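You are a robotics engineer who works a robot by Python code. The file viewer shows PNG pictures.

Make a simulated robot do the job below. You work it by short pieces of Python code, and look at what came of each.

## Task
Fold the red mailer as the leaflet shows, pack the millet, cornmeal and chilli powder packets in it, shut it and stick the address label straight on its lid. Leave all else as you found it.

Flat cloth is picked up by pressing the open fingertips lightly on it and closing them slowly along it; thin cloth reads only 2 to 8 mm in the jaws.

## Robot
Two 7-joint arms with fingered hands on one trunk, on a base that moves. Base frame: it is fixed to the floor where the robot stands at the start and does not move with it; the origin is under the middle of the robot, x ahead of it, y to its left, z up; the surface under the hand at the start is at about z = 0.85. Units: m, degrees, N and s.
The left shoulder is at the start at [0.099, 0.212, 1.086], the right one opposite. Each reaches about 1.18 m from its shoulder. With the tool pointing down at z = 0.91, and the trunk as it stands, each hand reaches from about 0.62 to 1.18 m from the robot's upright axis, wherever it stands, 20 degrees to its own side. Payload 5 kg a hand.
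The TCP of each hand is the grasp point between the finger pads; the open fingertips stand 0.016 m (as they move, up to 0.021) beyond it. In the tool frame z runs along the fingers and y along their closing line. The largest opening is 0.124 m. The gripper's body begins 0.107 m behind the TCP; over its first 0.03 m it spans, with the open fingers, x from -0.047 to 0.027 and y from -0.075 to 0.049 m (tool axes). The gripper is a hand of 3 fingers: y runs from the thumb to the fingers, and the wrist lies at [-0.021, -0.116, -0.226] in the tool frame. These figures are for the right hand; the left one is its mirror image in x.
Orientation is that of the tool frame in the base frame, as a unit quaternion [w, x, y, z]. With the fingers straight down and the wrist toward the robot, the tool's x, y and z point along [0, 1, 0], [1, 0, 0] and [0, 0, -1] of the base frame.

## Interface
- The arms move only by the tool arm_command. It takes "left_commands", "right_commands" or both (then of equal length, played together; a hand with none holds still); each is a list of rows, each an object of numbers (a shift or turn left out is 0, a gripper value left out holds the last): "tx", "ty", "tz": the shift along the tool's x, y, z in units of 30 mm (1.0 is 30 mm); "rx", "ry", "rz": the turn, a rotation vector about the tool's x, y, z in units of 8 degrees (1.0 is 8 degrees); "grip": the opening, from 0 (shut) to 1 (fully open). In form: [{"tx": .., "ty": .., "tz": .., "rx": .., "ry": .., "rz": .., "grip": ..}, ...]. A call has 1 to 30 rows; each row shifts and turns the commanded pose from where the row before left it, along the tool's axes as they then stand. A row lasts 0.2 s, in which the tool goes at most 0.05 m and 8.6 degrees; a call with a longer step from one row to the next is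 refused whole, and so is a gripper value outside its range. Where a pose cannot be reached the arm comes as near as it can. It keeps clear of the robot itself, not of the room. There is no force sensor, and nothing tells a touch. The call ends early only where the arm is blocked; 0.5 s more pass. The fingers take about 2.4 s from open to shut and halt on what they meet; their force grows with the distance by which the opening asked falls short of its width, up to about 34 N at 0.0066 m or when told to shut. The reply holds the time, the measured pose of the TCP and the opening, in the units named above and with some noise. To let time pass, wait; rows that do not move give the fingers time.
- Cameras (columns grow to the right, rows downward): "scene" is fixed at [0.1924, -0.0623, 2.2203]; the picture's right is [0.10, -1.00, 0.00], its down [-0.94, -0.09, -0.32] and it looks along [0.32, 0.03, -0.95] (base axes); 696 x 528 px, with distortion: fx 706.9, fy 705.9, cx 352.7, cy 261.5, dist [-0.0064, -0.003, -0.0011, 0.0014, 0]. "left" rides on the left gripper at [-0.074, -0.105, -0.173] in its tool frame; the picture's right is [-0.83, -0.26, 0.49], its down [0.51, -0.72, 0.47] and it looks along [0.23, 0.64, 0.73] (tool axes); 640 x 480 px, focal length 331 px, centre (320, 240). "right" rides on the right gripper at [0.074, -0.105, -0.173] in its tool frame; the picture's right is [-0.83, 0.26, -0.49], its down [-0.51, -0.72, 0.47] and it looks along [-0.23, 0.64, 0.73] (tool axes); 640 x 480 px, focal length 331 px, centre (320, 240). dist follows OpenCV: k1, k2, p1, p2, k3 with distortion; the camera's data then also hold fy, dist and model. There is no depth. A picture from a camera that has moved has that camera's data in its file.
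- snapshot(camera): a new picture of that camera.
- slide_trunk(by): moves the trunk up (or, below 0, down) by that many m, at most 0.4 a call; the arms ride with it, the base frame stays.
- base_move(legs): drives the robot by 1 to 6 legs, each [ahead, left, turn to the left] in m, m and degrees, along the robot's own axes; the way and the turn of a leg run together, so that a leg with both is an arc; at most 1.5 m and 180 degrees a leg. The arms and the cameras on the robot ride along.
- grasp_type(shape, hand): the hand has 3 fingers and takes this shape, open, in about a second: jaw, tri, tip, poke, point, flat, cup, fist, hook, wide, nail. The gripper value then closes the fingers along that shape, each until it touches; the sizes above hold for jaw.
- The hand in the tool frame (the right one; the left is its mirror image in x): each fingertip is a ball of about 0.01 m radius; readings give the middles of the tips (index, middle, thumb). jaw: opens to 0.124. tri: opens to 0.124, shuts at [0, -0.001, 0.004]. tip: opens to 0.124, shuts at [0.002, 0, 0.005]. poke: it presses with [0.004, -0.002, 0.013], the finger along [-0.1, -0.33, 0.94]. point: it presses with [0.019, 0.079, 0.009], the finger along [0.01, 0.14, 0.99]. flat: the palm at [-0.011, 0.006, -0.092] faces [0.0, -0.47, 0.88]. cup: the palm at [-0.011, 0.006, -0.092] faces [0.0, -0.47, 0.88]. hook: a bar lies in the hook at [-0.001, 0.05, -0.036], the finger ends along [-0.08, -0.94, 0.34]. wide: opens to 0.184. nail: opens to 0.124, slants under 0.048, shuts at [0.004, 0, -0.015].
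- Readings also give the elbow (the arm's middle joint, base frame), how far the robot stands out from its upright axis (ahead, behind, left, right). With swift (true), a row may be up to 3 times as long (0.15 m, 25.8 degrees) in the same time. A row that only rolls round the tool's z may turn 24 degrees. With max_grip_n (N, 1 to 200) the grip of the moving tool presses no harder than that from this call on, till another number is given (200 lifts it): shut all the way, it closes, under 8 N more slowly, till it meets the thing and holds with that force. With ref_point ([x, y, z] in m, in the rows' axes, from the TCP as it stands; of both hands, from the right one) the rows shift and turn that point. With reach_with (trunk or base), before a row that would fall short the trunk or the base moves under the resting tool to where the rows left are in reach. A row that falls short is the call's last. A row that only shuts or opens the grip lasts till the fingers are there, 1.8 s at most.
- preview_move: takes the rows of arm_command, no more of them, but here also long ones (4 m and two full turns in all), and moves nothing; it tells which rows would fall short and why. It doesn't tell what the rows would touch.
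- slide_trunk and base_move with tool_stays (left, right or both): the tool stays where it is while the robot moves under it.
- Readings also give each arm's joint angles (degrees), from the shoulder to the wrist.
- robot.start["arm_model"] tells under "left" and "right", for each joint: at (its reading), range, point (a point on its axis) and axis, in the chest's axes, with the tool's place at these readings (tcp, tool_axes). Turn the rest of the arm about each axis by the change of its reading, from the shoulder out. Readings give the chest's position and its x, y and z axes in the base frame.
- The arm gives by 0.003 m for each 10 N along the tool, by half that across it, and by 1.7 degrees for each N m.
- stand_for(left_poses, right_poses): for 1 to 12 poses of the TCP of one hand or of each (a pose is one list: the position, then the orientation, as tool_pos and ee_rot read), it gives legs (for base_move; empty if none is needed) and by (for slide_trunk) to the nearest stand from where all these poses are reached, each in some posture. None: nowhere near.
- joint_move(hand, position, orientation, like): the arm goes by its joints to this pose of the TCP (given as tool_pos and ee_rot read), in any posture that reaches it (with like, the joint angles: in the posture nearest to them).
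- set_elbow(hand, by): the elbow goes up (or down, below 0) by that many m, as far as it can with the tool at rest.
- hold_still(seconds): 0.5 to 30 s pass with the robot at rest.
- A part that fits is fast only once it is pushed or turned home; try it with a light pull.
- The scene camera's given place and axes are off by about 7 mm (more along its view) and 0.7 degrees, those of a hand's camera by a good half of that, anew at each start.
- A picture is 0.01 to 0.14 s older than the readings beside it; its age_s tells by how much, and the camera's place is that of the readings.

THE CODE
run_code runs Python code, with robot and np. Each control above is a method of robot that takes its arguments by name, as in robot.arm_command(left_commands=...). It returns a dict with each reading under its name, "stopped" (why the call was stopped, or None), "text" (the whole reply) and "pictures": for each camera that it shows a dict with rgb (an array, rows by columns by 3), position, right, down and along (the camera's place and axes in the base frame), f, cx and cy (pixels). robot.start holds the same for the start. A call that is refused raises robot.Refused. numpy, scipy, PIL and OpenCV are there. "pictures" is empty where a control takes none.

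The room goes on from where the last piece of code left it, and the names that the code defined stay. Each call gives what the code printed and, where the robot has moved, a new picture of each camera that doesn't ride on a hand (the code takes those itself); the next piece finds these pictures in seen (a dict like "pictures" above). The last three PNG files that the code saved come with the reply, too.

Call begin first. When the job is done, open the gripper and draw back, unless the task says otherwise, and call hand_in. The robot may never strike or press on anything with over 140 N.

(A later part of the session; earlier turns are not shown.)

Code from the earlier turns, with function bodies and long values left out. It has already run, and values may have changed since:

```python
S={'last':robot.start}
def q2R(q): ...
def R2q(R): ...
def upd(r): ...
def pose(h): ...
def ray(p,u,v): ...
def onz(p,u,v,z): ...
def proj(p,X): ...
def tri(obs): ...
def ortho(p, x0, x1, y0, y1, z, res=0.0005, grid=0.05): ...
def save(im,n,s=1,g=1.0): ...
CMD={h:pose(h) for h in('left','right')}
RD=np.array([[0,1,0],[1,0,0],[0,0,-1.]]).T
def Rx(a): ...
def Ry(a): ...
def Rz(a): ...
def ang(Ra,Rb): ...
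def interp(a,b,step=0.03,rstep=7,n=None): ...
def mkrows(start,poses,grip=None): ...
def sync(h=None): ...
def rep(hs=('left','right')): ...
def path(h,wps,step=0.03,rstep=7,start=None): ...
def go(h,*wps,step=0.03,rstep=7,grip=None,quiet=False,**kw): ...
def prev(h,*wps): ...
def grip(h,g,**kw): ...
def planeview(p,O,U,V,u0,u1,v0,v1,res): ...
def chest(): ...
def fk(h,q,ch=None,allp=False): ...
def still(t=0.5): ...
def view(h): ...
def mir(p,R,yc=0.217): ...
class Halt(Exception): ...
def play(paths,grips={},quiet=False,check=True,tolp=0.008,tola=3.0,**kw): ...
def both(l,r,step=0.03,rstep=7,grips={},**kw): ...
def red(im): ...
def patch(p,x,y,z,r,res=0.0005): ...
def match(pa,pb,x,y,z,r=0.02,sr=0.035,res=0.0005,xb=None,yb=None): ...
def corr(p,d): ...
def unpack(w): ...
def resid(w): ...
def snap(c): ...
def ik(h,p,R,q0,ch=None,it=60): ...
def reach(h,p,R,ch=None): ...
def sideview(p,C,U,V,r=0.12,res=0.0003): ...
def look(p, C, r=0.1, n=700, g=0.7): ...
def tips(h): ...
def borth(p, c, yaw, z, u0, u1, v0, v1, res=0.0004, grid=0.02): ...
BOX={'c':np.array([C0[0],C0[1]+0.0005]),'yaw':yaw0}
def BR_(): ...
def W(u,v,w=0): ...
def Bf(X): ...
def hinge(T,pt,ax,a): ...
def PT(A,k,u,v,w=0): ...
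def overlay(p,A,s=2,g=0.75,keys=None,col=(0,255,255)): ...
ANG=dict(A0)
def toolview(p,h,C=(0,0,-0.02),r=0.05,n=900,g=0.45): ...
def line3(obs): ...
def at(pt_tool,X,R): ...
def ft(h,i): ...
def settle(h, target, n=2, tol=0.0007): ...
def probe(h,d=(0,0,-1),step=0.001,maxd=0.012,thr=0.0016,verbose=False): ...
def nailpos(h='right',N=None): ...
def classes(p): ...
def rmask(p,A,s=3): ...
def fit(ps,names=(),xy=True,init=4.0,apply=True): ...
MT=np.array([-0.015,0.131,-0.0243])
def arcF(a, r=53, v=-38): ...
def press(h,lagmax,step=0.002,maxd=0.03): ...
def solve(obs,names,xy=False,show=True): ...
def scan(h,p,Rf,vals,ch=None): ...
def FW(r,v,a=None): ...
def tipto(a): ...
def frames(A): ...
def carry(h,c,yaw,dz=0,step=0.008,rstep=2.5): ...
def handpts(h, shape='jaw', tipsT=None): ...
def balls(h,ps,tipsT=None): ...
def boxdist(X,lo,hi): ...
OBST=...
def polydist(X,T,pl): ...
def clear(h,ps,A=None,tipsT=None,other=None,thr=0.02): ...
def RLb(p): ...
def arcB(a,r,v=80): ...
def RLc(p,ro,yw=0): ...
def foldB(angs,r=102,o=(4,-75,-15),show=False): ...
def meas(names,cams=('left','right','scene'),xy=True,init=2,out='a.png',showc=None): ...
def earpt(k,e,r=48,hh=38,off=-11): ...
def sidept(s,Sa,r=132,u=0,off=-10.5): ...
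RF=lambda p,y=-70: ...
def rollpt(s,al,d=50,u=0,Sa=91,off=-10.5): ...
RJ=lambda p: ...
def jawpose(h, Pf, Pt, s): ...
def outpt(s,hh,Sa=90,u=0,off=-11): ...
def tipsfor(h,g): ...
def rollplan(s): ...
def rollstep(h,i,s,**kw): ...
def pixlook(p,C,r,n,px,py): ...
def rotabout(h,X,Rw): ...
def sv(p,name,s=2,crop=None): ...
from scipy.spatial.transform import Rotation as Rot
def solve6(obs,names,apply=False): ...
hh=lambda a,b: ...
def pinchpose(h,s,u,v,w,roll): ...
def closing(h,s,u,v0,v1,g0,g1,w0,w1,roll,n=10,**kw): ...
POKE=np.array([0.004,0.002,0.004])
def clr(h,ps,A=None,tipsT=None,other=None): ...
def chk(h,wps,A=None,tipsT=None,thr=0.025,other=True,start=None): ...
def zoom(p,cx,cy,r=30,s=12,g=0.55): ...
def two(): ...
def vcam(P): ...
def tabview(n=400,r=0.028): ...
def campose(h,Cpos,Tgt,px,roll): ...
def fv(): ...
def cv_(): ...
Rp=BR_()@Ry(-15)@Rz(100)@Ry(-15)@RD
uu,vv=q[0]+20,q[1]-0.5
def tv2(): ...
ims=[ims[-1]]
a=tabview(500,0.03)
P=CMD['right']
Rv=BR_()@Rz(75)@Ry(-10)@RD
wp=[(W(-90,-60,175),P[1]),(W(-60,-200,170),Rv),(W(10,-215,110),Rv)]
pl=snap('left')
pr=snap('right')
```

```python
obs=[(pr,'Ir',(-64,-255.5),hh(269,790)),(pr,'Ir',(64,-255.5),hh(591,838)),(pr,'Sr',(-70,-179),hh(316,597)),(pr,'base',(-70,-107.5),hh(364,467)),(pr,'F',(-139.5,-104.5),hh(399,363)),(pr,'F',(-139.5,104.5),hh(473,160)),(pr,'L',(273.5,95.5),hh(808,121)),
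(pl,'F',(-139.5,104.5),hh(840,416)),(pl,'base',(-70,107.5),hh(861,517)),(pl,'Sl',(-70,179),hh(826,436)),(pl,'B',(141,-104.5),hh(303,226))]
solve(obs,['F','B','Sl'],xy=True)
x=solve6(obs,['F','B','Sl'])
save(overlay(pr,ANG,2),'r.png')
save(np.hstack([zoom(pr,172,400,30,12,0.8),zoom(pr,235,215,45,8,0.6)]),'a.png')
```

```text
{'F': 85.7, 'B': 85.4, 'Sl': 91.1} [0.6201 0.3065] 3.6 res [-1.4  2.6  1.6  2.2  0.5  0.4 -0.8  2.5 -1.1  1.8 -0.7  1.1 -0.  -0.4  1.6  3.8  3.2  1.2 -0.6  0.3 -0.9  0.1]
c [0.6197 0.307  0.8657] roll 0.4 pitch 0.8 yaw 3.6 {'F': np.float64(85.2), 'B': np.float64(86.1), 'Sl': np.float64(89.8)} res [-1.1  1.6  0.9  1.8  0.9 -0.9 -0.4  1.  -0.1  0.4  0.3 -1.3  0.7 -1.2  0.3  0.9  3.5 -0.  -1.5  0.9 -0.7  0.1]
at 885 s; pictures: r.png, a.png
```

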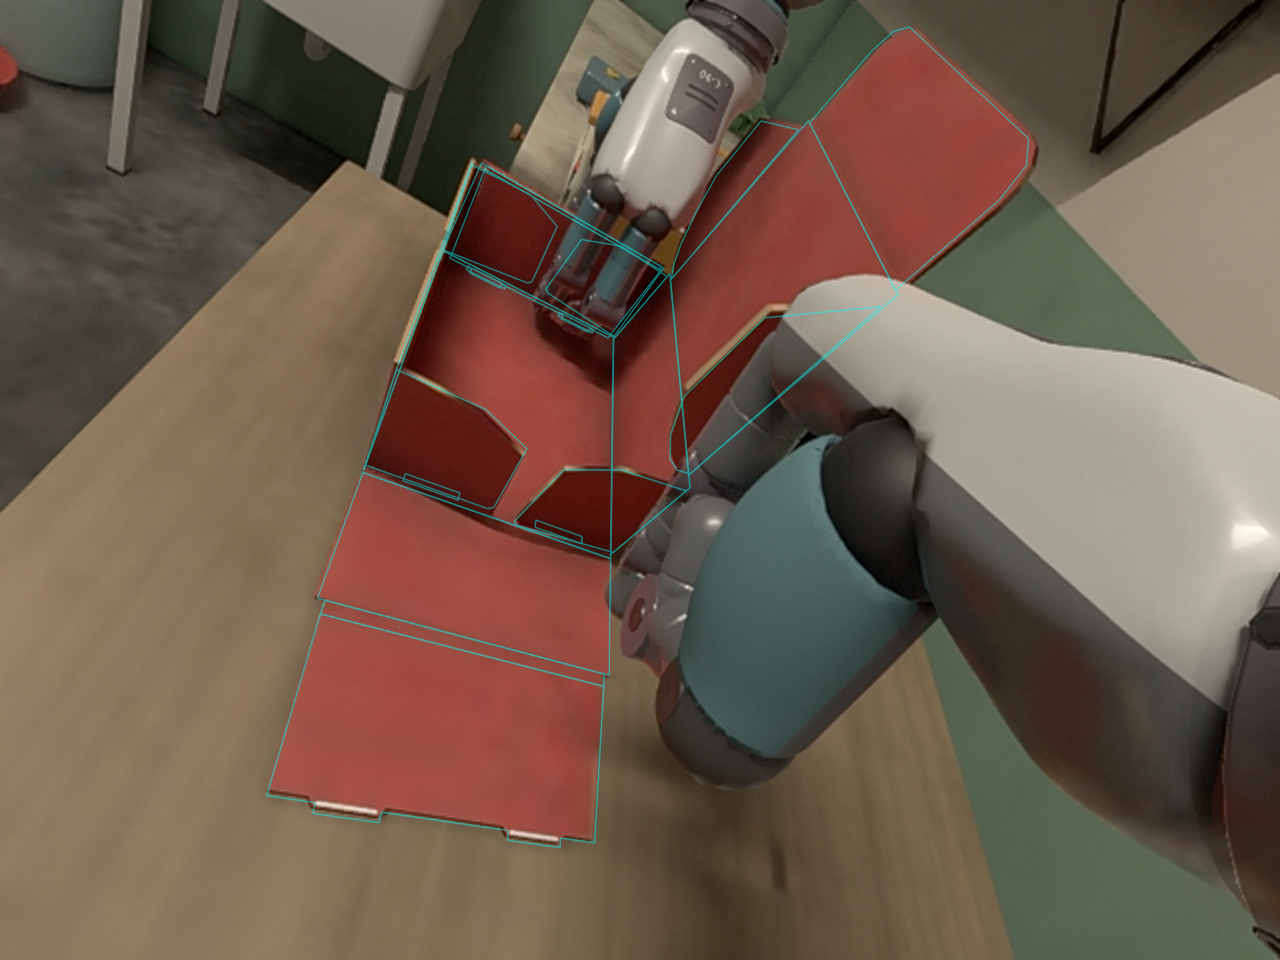

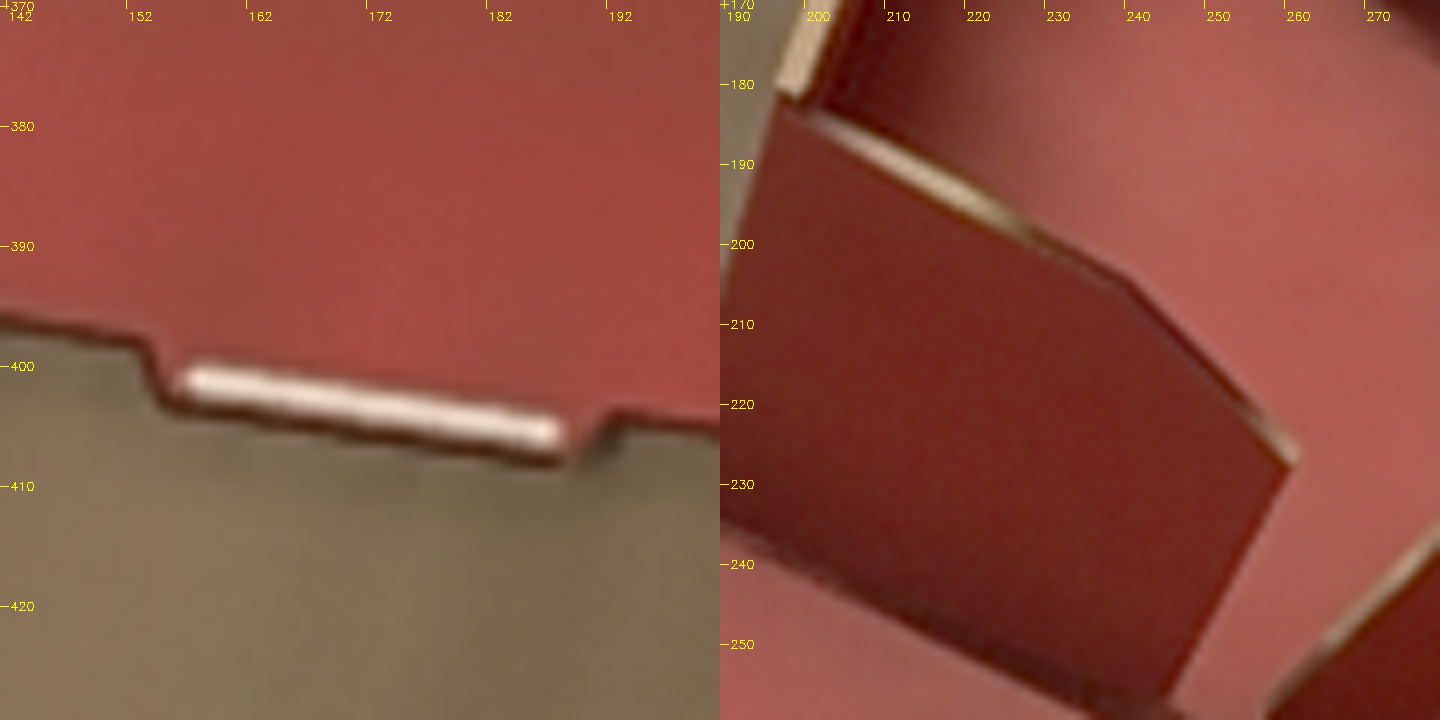

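```python
solve([(pr,'Dr',(200,-159),hh(686,388)),(pr,'Dr',(246,-159),hh(768,307))],['Dr'])
sync('left'); c=Bf(CMD['left'][0]); print(c)
wp=[pinchpose('left',1,c[0]-4,c[1],60,6),pinchpose('left',1,-3,c[1],105,0),pinchpose('left',1,-3,20,105,0)]
if chk('left',wp)>0.002: go('left',*wp,step=0.012,rstep=4)
go('left',pinchpose('left',1,-3,20,22,0),step=0.012,grip=0.55,max_grip_n=30)
press('left',0.005)
def dpt(D,r=52,hh_=215,off=10.5,s=-1):
    k='Dr' if s<0 else 'Dl'; return PT({**ANG,k:D},k,hh_,s*(95.5+r),off)
Rd=BR_()@Rz(-15)@Ry(-55)@RD
for D in (75,60,30,0,-25):
    P=at(POKE,dpt(D),Rd); print(D,Bf(dpt(D)).round(0),clear('right',P,{'Dr':min(D,60)},other=(CMD['left'],),thr=0.03),'%.3f %.0f'%reach('right',*P)[1:])
```

```text
{'Dr': 62.6} [0.6201 0.3065] 3.6 res [-2.9  1.5 -3.6  2.3]
[ 10.7747 108.9907  30.2   ]
left path n=15: Il:9(index2@0) Ml:10(index2@4) Sl:16(index2@0) BEl:18(middle2@0) FEl:20(index2@0) base:20(index2@0) board:21(index2@0) hand:121(middle1/middle1@14)
left pos [0.6159 0.3272 0.9704] err [0.  0.9 1.4] ang 0.5 open 0.0409 t 888.8
left pos [0.6167 0.3272 0.8852] err [ 0.8  0.9 -0.8] ang 0.5 open 0.066 t 890.6
left lags [1.1, 0.1, 2.5, 4.2, 6.2] ang 0.7 tips [[-9.4, -22.8, 12.6], [13.3, -23.0, 13.2], [-1.9, 65.8, 15.2]]
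75 [ 29. -99. 149.] Dr:14(index2) hand:46(thumb1/palm) 0.000 21
60 [  32. -112.  149.] Dr:1(index2) 0.000 22
30 [  47. -135.  147.] Dr:1(index2) 0.000 25
0 [  71. -148.  145.] Dr:1(index2) 0.000 29
-25 [  94. -147.  144.] Dr:1(index2) hand:47(cam/palm) 0.000 32
at 893 s; pictures: scene
```

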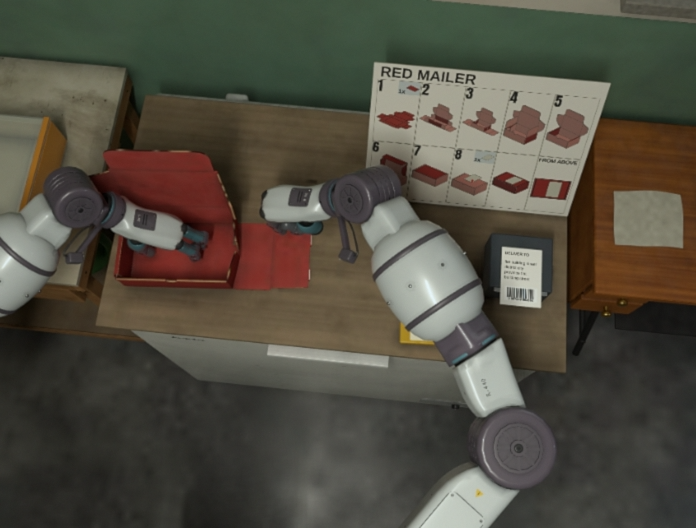

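```python
ANG['Dr']=66
wp=[(W(-50,-215,150),CMD['right'][1]),at(POKE,W(-50,-170,150),Rd),at(POKE,W(-20,-92,150),Rd),at(POKE,dpt(85),Rd)]
if chk('right',wp,thr=0.04)>0.01: go('right',*wp,step=0.025,rstep=7)
still(0.5); pr=snap('right'); pl=snap('left')
save(np.hstack([overlay(pl,ANG,1.2),overlay(pr,ANG,1.2)]),'a.png')
```

```text
right path n=39: Dr:17(index2@38) hand:41(thumb1/palm@38)
right pos [0.6482 0.2199 1.0144] err [-1.4  4.   1. ] ang 0.3 open 0.0 t 899.5
at 900 s; pictures: scene, a.png
```

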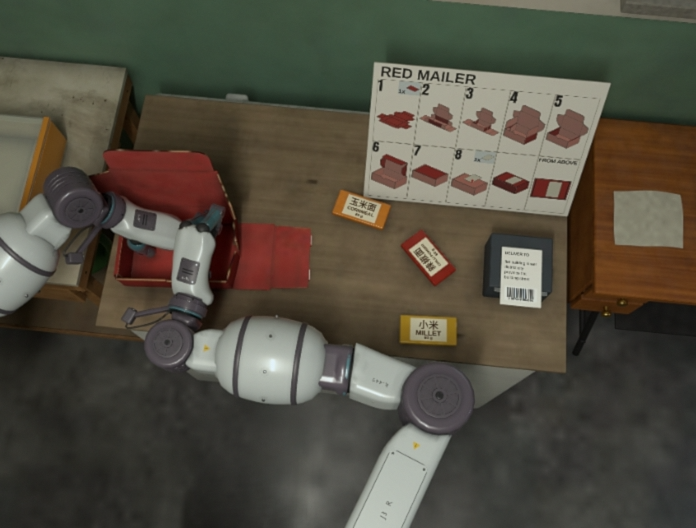

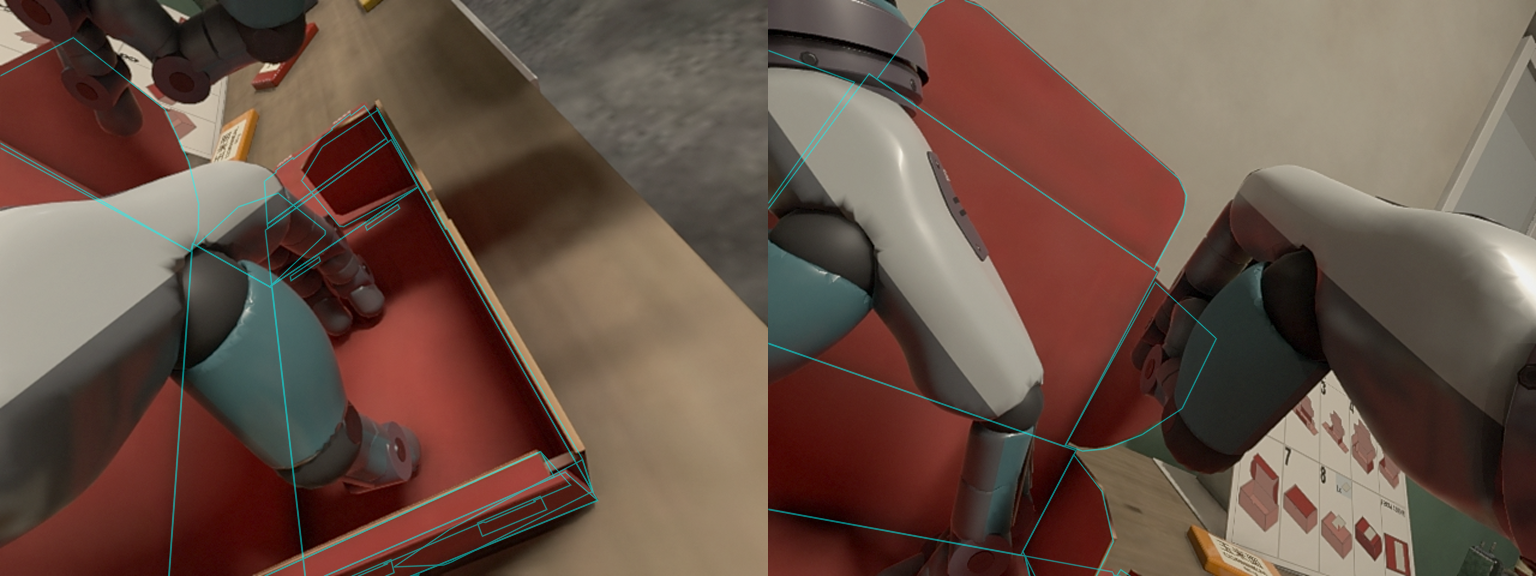

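```python
go('right',*[at(POKE,dpt(D,48),Rd) for D in range(75,-1,-8)],at(POKE,dpt(-2,48),Rd),step=0.008); still(0.5)
pr=snap('right'); pl=snap('left'); ps=snap('scene'); ANG['Dr']=-2
save(np.hstack([overlay(pl,ANG,1.2),overlay(pr,ANG,1.2)]),'a.png'); save(overlay(ps,ANG,3)[350:1000,150:1050],'s.png')
```

```text
right pos [0.6963 0.1648 1.0125] err [-0.4  0.3  2.6] ang 0.3 open 0.0 t 902.8
at 903 s; pictures: scene, a.png, s.png
```

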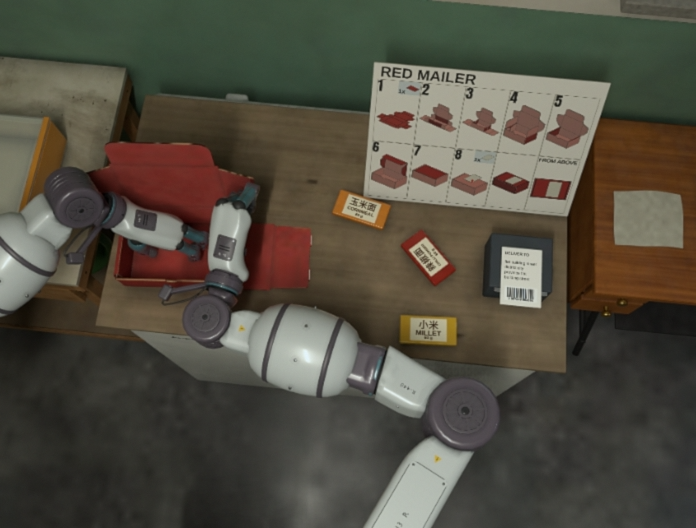

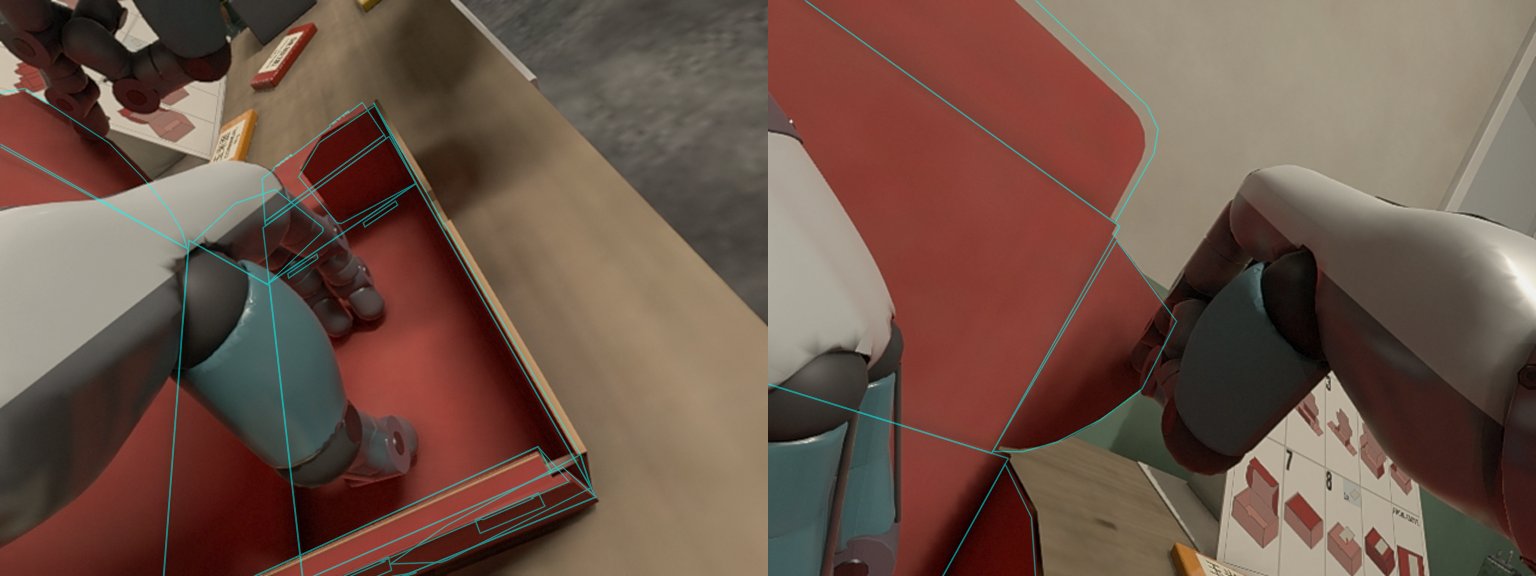

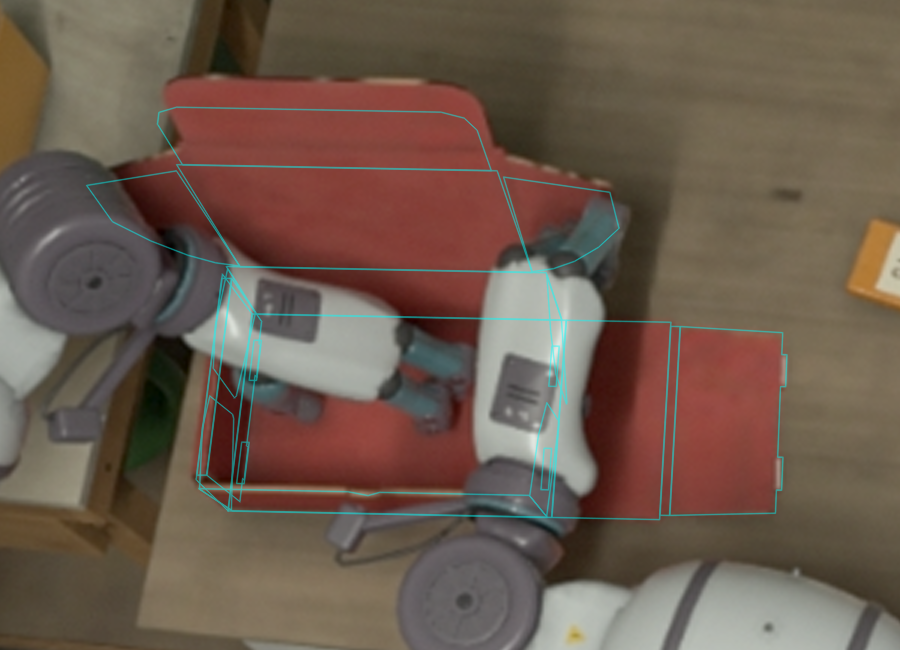

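```python
du=BR_()@np.array([0.008,0,0])
go('right',*[at(POKE,dpt(D,48)+du*min(1,-D/16),Rd) for D in (-8,-14,-20,-26)],step=0.006); still(0.5)
ps1=snap('scene')
go('right',at(POKE,dpt(0,48),Rd),at(POKE,W(20,-150,150),Rd),at(POKE,W(-30,-190,160),Rd),step=0.012); still(0.5)
pr=snap('right'); pl=snap('left'); ps=snap('scene'); ANG['Dr']=0
save(np.hstack([overlay(pl,ANG,1.2),overlay(pr,ANG,1.2)]),'a.png'); save(np.hstack([overlay(ps1,ANG,3)[350:1000,250:1000],overlay(ps,ANG,3)[350:1000,250:1000]]),'s.png')
```

```text
right pos [0.7241 0.1674 1.0102] err [-0.9  0.6  1.9] ang 0.3 open 0.0 t 905.2
right pos [0.5955 0.1132 1.0248] err [-1.4  1.2  0.1] ang 0.4 open 0.0 t 908.9
at 909 s; pictures: scene, a.png, s.png
```

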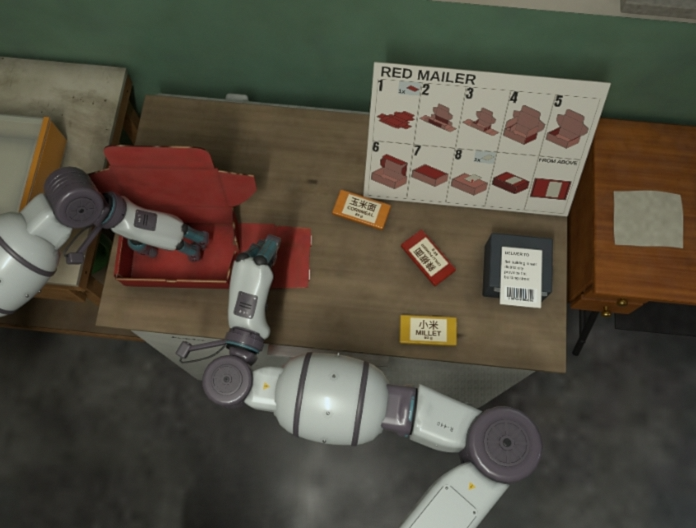

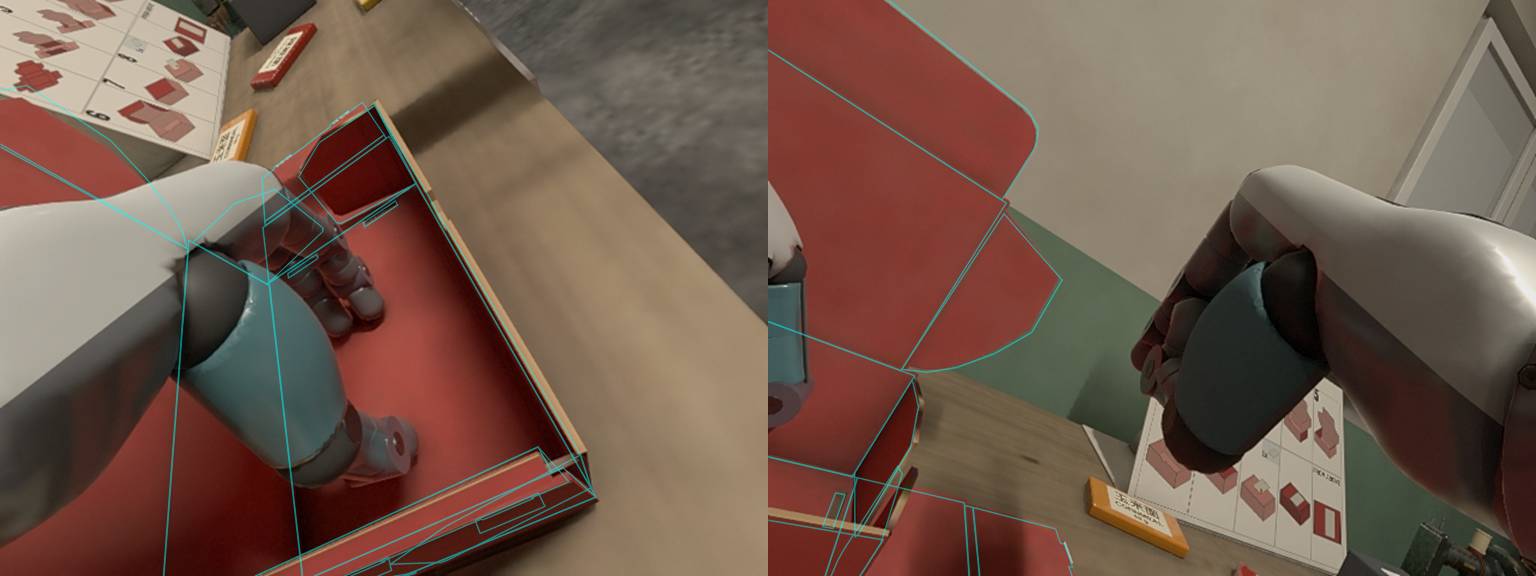

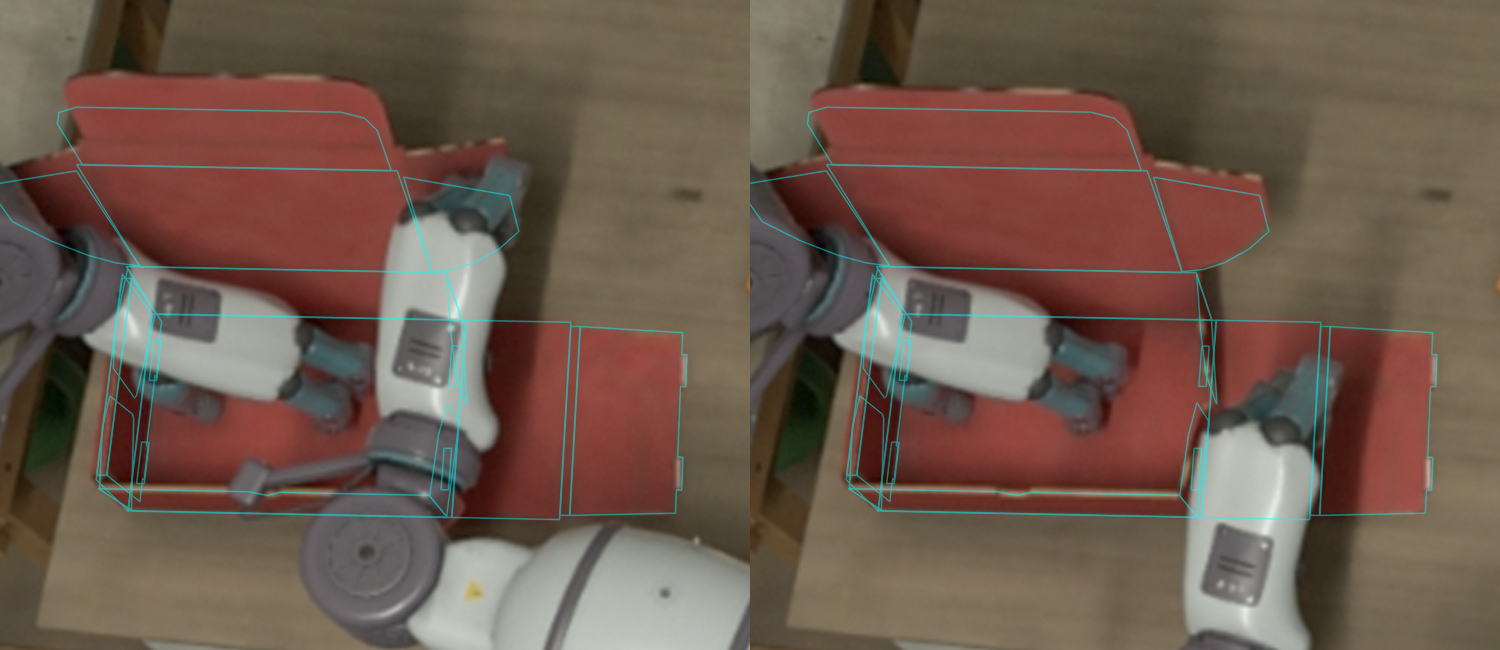

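```python
wp=[(W(-40,-300,170),CMD['right'][1])]
chk('right',wp); go('right',*wp)
r=upd(robot.grasp_type(shape='flat',hand='right')); print(r['right_fingertips']); sync('right')
RFr=lambda p,y=70: BR_()@Rz(y)@Ry(p)@RD
for p_,y_,X in ((-15,70,W(-5,-290,16)),(-15,70,W(-5,-240,13)),(-15,70,sidept(-1,20,135,-5)),(0,78,sidept(-1,45,132,-5)),(28,88,sidept(-1,86,129,-5))):
    P=at(MT,X,RFr(p_,y_)); print(p_,Bf(P[0]).round(0),clear('right',P,None,thr=0.06),reach('right',*P))
```

```text
right path n=9: hand:162(index2/palm@0)
right pos [0.6006 0.0049 1.0349] err [1.7 0.3 0.9] ang 0.3 open 0.0 t 910.8
[[0.0148, 0.1154, -0.026], [-0.0151, 0.1283, -0.021], [0.0546, 0.0657, -0.0558]]
-15 [ -60. -398.  -41.] board:3(middle2) printer:24(wrist) Ir:28(index2) (array([ 128.,   63., -103.,   89.,  -39.,   52.,  108.]), np.float64(0.0002), np.float64(41.7))
-15 [ -60. -348.  -44.] Ir:-1(middle2) board:0(middle2) Mr:47(middle2) printer:49(wrist) Sr:53(middle2) (array([ 129.,   61., -104.,   92.,  -41.,   47.,  113.]), np.float64(0.0002), np.float64(40.9))
-15 [ -60. -346.  -21.] Ir:22(middle2) board:23(middle2) Mr:53(middle2) Sr:59(middle2) (array([ 130.,   62., -102.,   93.,  -43.,   48.,  115.]), np.float64(0.0002), np.float64(40.4))
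0 [ -47. -333.   62.]  (array([127.,  54., -84.,  88., 118., -72., -50.]), np.float64(0.0002), np.float64(43.0))
28 [ -24. -253.  168.] FEr:59(middle2) (array([142.,  33., -93.,  79., 109., -93., -45.]), np.float64(0.0002), np.float64(22.4))
at 912 s; pictures: scene
```

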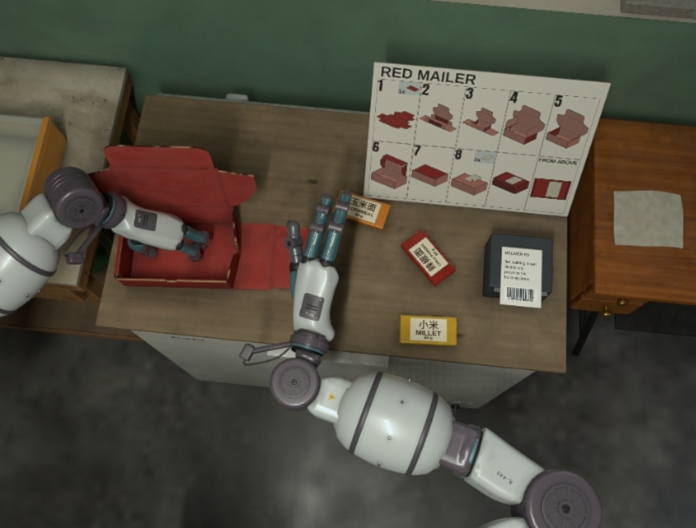

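```python
OBST['label']=([0.545,-0.40,0.925],[0.67,-0.315,0.94]); OBST['corn']=([0.705,-0.1,0.86],[0.775,0.02,0.885]); OBST['chilli']=([0.60,-0.245,0.86],[0.71,-0.135,0.885]); OBST['millet']=([0.475,-0.252,0.86],[0.535,-0.138,0.885])
wp=[at(MT,W(-25,-290,120),RFr(-12,50)),at(MT,W(-25,-290,25),RFr(-12,50))]
if chk('right',wp,thr=0.06)>0.008: go('right',*wp,step=0.025)
print(S['last']['right_elbow'],S['last']['right_joint angles'],Bf(tips('right')).round(0))
sync('left')
R0=BR_()@RD
wp=[pinchpose('left',1,-3,20,110,0),(W(-50,-10,115),BR_()@Rz(-45)@RD),(W(-73,-35,105),R0)]
if chk('left',wp,thr=0.04)>0.008: go('left',*wp,step=0.02,grip=0.35)
still(0.5); pl=snap('left'); pr=snap('right')
save(np.hstack([overlay(pl,ANG,1.2),overlay(pr,ANG,1.2)]),'a.png')
```

```text
right path n=24: board:12(middle2@23) Ir:25(index2@23) millet:49(thumb1@23) hand:222(index2/middle1@20)
right pos [ 0.5254 -0.0726  0.838 ] err [-2.7  2.   0. ] ang 0.1 open 0.119 t 915.2
[0.0734, -0.4422, 1.0958] [128.2, 73.0, -100.7, 109.9, 109.8, -36.2, -29.3] [[ -60. -278.   28.]
 [ -27. -288.   25.]
 [-122. -296.   45.]]
left path n=27: Ml:11(thumb1@0) Il:11(thumb1@0) base:12(thumb2@0) board:13(thumb2@0) Sl:16(thumb1@0) FEl:25(thumb2@0) BEl:28(thumb2@0) F:29(thumb2@15) T:37(wrist@0) hand:223(middle1/index2@0)
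left pos [0.5506 0.2672 0.9653] err [ 1.1  0.1 -3.7] ang 0.3 open 0.0406 t 919.4
at 920 s; pictures: scene, a.png
```

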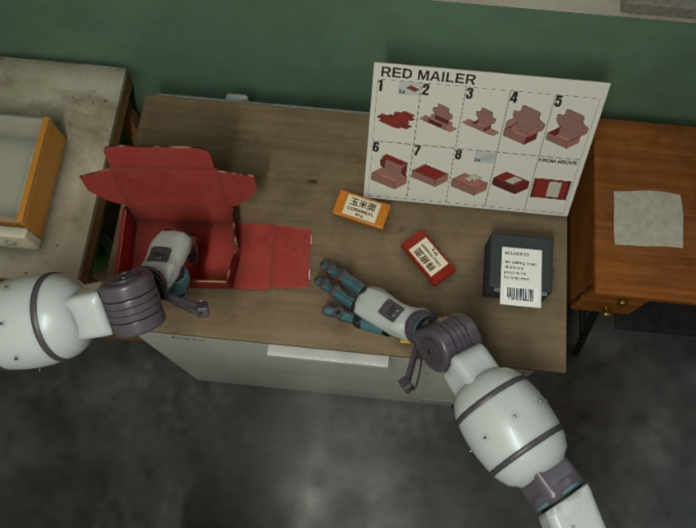

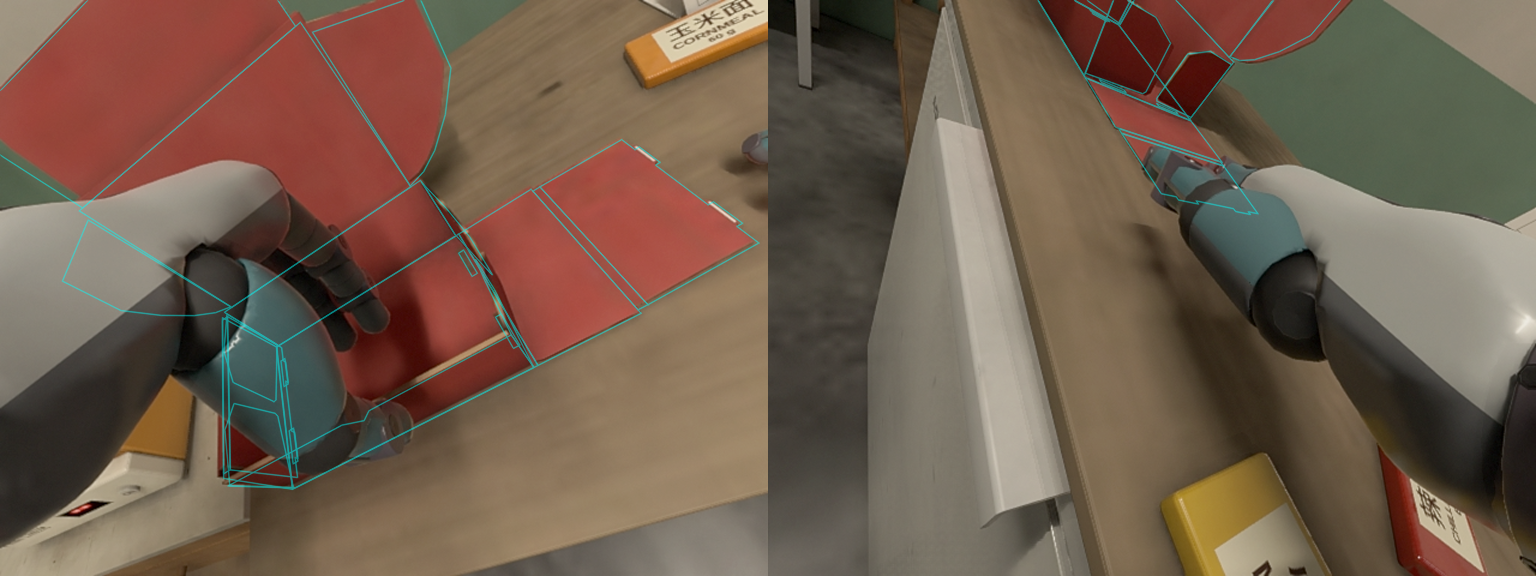

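```python
go('left',(W(-73.5,-35,48),R0),step=0.012); settle('left',(W(-73.5,-35,48),R0))
grip('left',0.12,max_grip_n=25); grip('left',0.0,max_grip_n=25)
P0=CMD['left']; ax=BR_()@np.array([1.,0,0]); E=W(0,108.7,-1)
def rolled(a): Rw=Rot.from_rotvec(-ax*np.radians(a)).as_matrix(); return (E+Rw@(P0[0]-E),Rw@P0[1])
go('left',*[rolled(a) for a in (2,4,6,8,10)],step=0.004); still(0.5)
pl=snap('left'); pr=snap('right'); sv(pr,'r.png',2); sv(pl,'l.png',2)
```

```text
left pos [0.5503 0.2669 0.9066] err [ 1.3 -0.1 -5.4] ang 0.3 open 0.0406 t 921.3
left opening 0.0139 [[-0.008, 0.0176, 0.0048], [0.0143, 0.0164, 0.005], [-0.0001, -0.0193, 0.0044]]
left opening 0.0003 [[-0.008, 0.0082, 0.0049], [0.0157, 0.0091, 0.0044], [-0.0003, -0.0094, 0.003]]
left pos [0.5478 0.2778 0.9369] err [-0.5  0.1  0.7] ang 0.4 open 0.0002 t 929.0
at 929 s; pictures: scene, r.png, l.png
```

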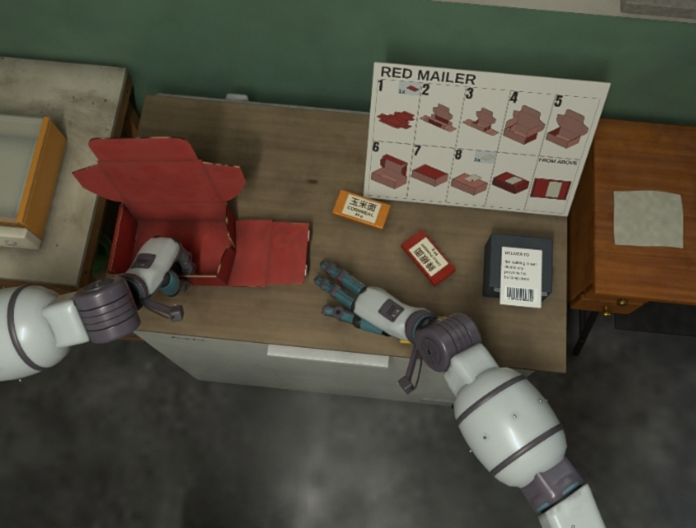

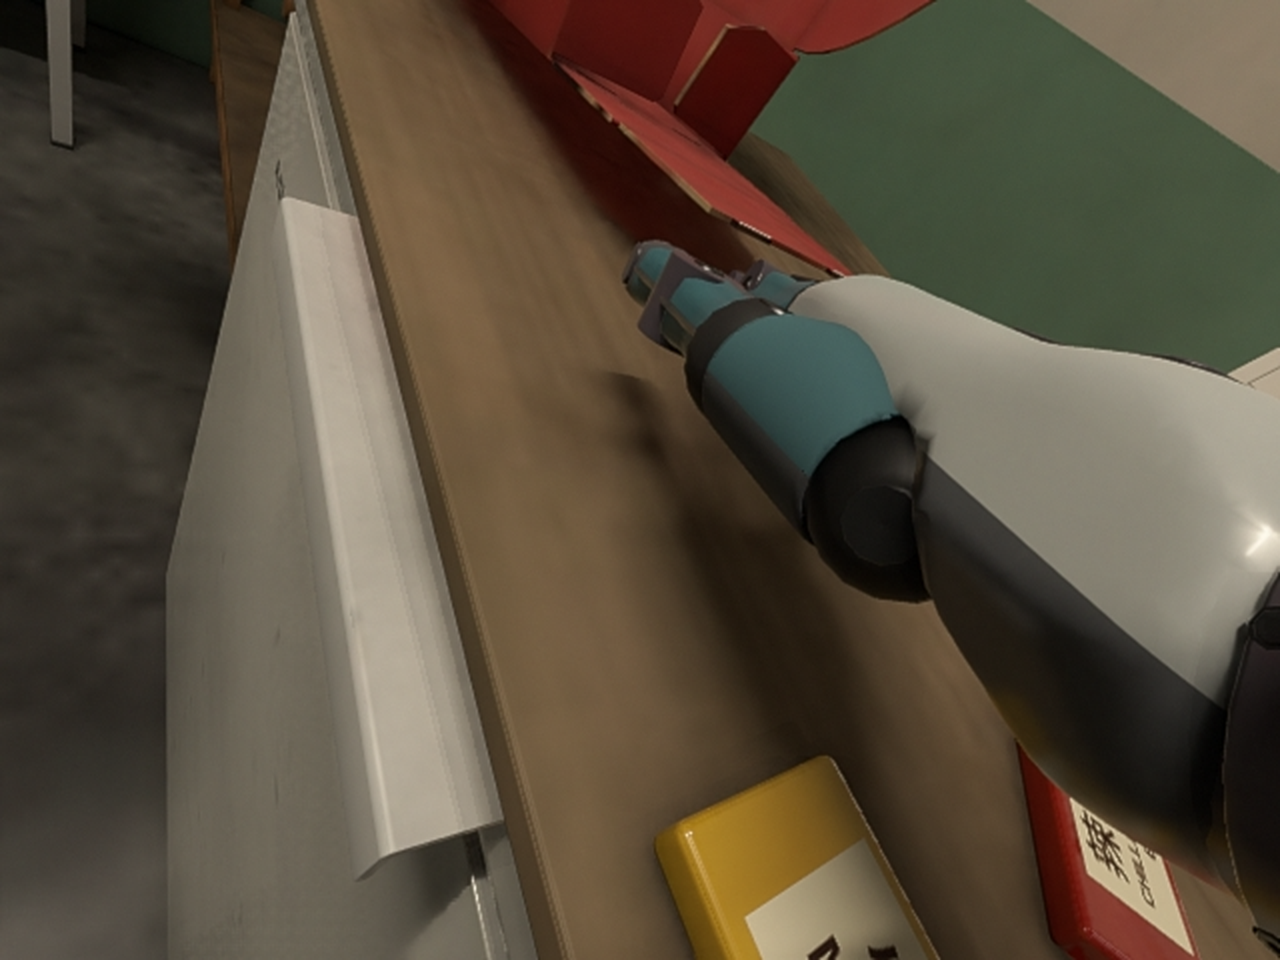

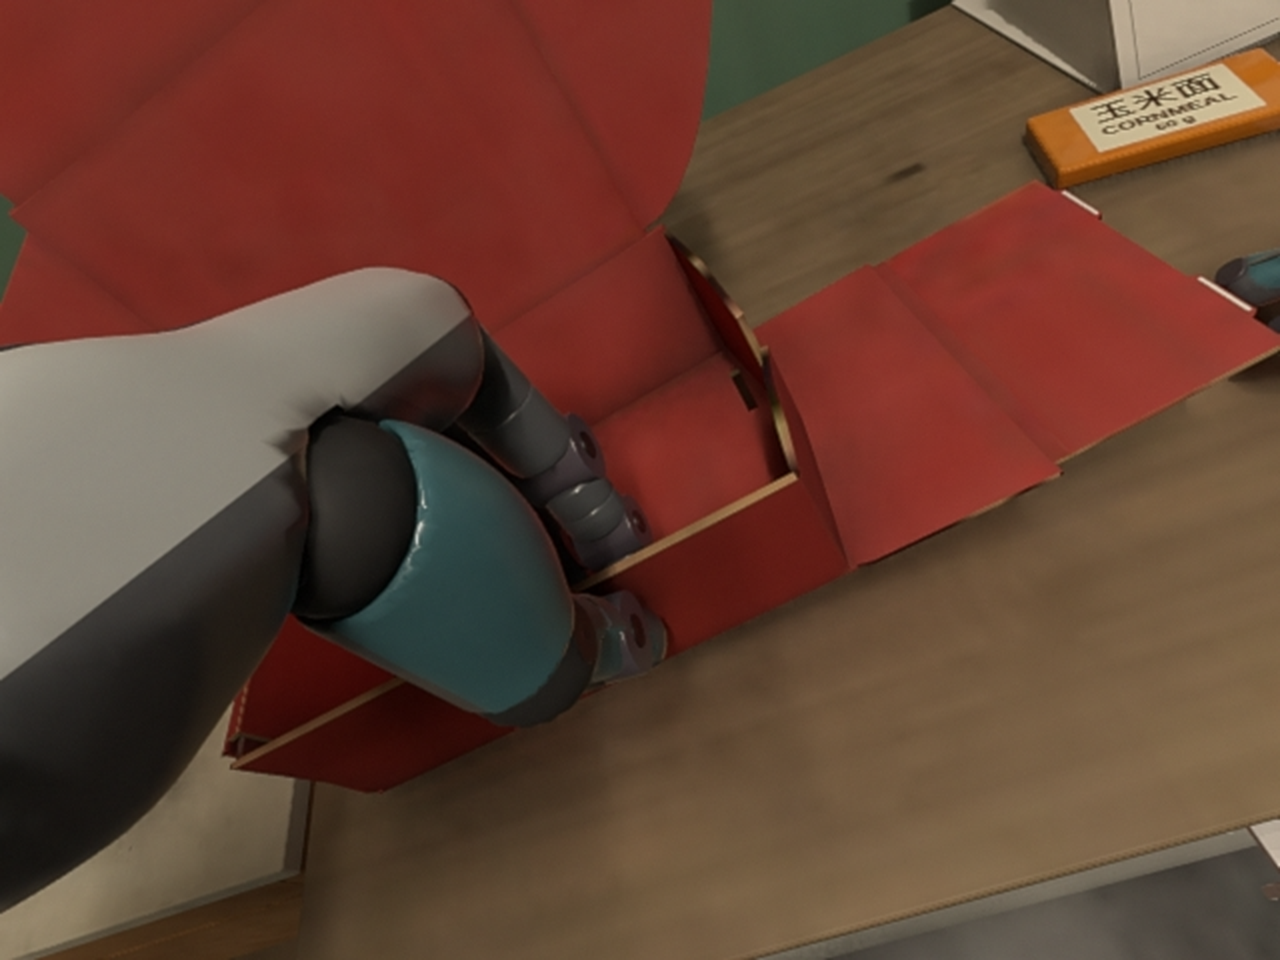

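```python
obs=[(pr,'Ir',(-64,-254.5),hh(708,210)),(pr,'Sr',(-70,-179),hh(609,120)),(pr,'base',(-70,-107.5),hh(553,60)),(pr,'B',(141,-104.5),hh(796,55)),
(pl,'Ir',(64,-254.5),hh(1034,180)),(pl,'Sr',(-70,-179),hh(1061,472)),(pl,'base',(-70,-107.5),hh(850,566)),(pl,'F',(-139.5,-104.5),hh(796,476)),(pl,'F',(-139.5,104.5),hh(231,765)),(pl,'B',(141,-104.5),hh(664,229))]
x=solve6(obs,['F','B','Sr'])
def P6(x,names,k,u,v):
    A=dict(ANG); A.update({n:x[6+j] for j,n in enumerate(names)}); Rb=Rz(BOX['yaw']+x[5])@Ry(x[4])@Rx(x[3]); return W(0,0)+x[:3]/1000+Rb@((frames(A)[k]@np.array([u,v,0,1.]))[:3]/1000)
for uv in((-64,-254.5),(64,-254.5),(0,-235)): print(Bf(P6(x,['F','B','Sr'],'Ir',*uv)).round(0))
```

```text
c [0.6221 0.3074 0.8822] roll -7.1 pitch 3.0 yaw 1.2 {'F': np.float64(84.7), 'B': np.float64(88.9), 'Sr': np.float64(-0.2)} res [ 0.5 -0.4  2.7  0.1  0.1 -0.4  0.4 -0.8  0.1  1.3 -1.6  0.8  2.4  0.9 -0.2  0.8  0.1 -0.6  0.1 -0.3]
[ -71. -249.   52.]
[  57. -254.   46.]
[  -6. -232.   47.]
at 929 s; pictures: none, as the robot has not moved
```

```python
go('right',at(MT,W(-10,-275,15),RFr(-12,50)),at(MT,W(5,-232,14),RFr(-12,50)),step=0.008); print(Bf(tips('right')).round(0))
go('left',*[rolled(a) for a in (8,6,5)],step=0.003); still(0.5)
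grip('left',0.3); still(0.5)
pl=snap('left'); pr=snap('right'); sv(pr,'r.png',2); sv(pl,'l.png',2)
```

```text
right pos [ 0.5528 -0.0122  0.8269] err [-1.6  2.6 -0.1] ang 0.1 open 0.119 t 932.0
[[ -29. -220.   17.]
 [   4. -230.   13.]
 [ -91. -238.   34.]]
left pos [0.5486 0.2703 0.9251] err [-0.1 -1.5  0.8] ang 0.3 open 0.0 t 933.5
left opening 0.0361 [[-0.0074, 0.0284, 0.005], [0.0156, 0.0279, 0.0051], [0.0005, -0.0291, 0.0038]]
at 936 s; pictures: scene, r.png, l.png
```

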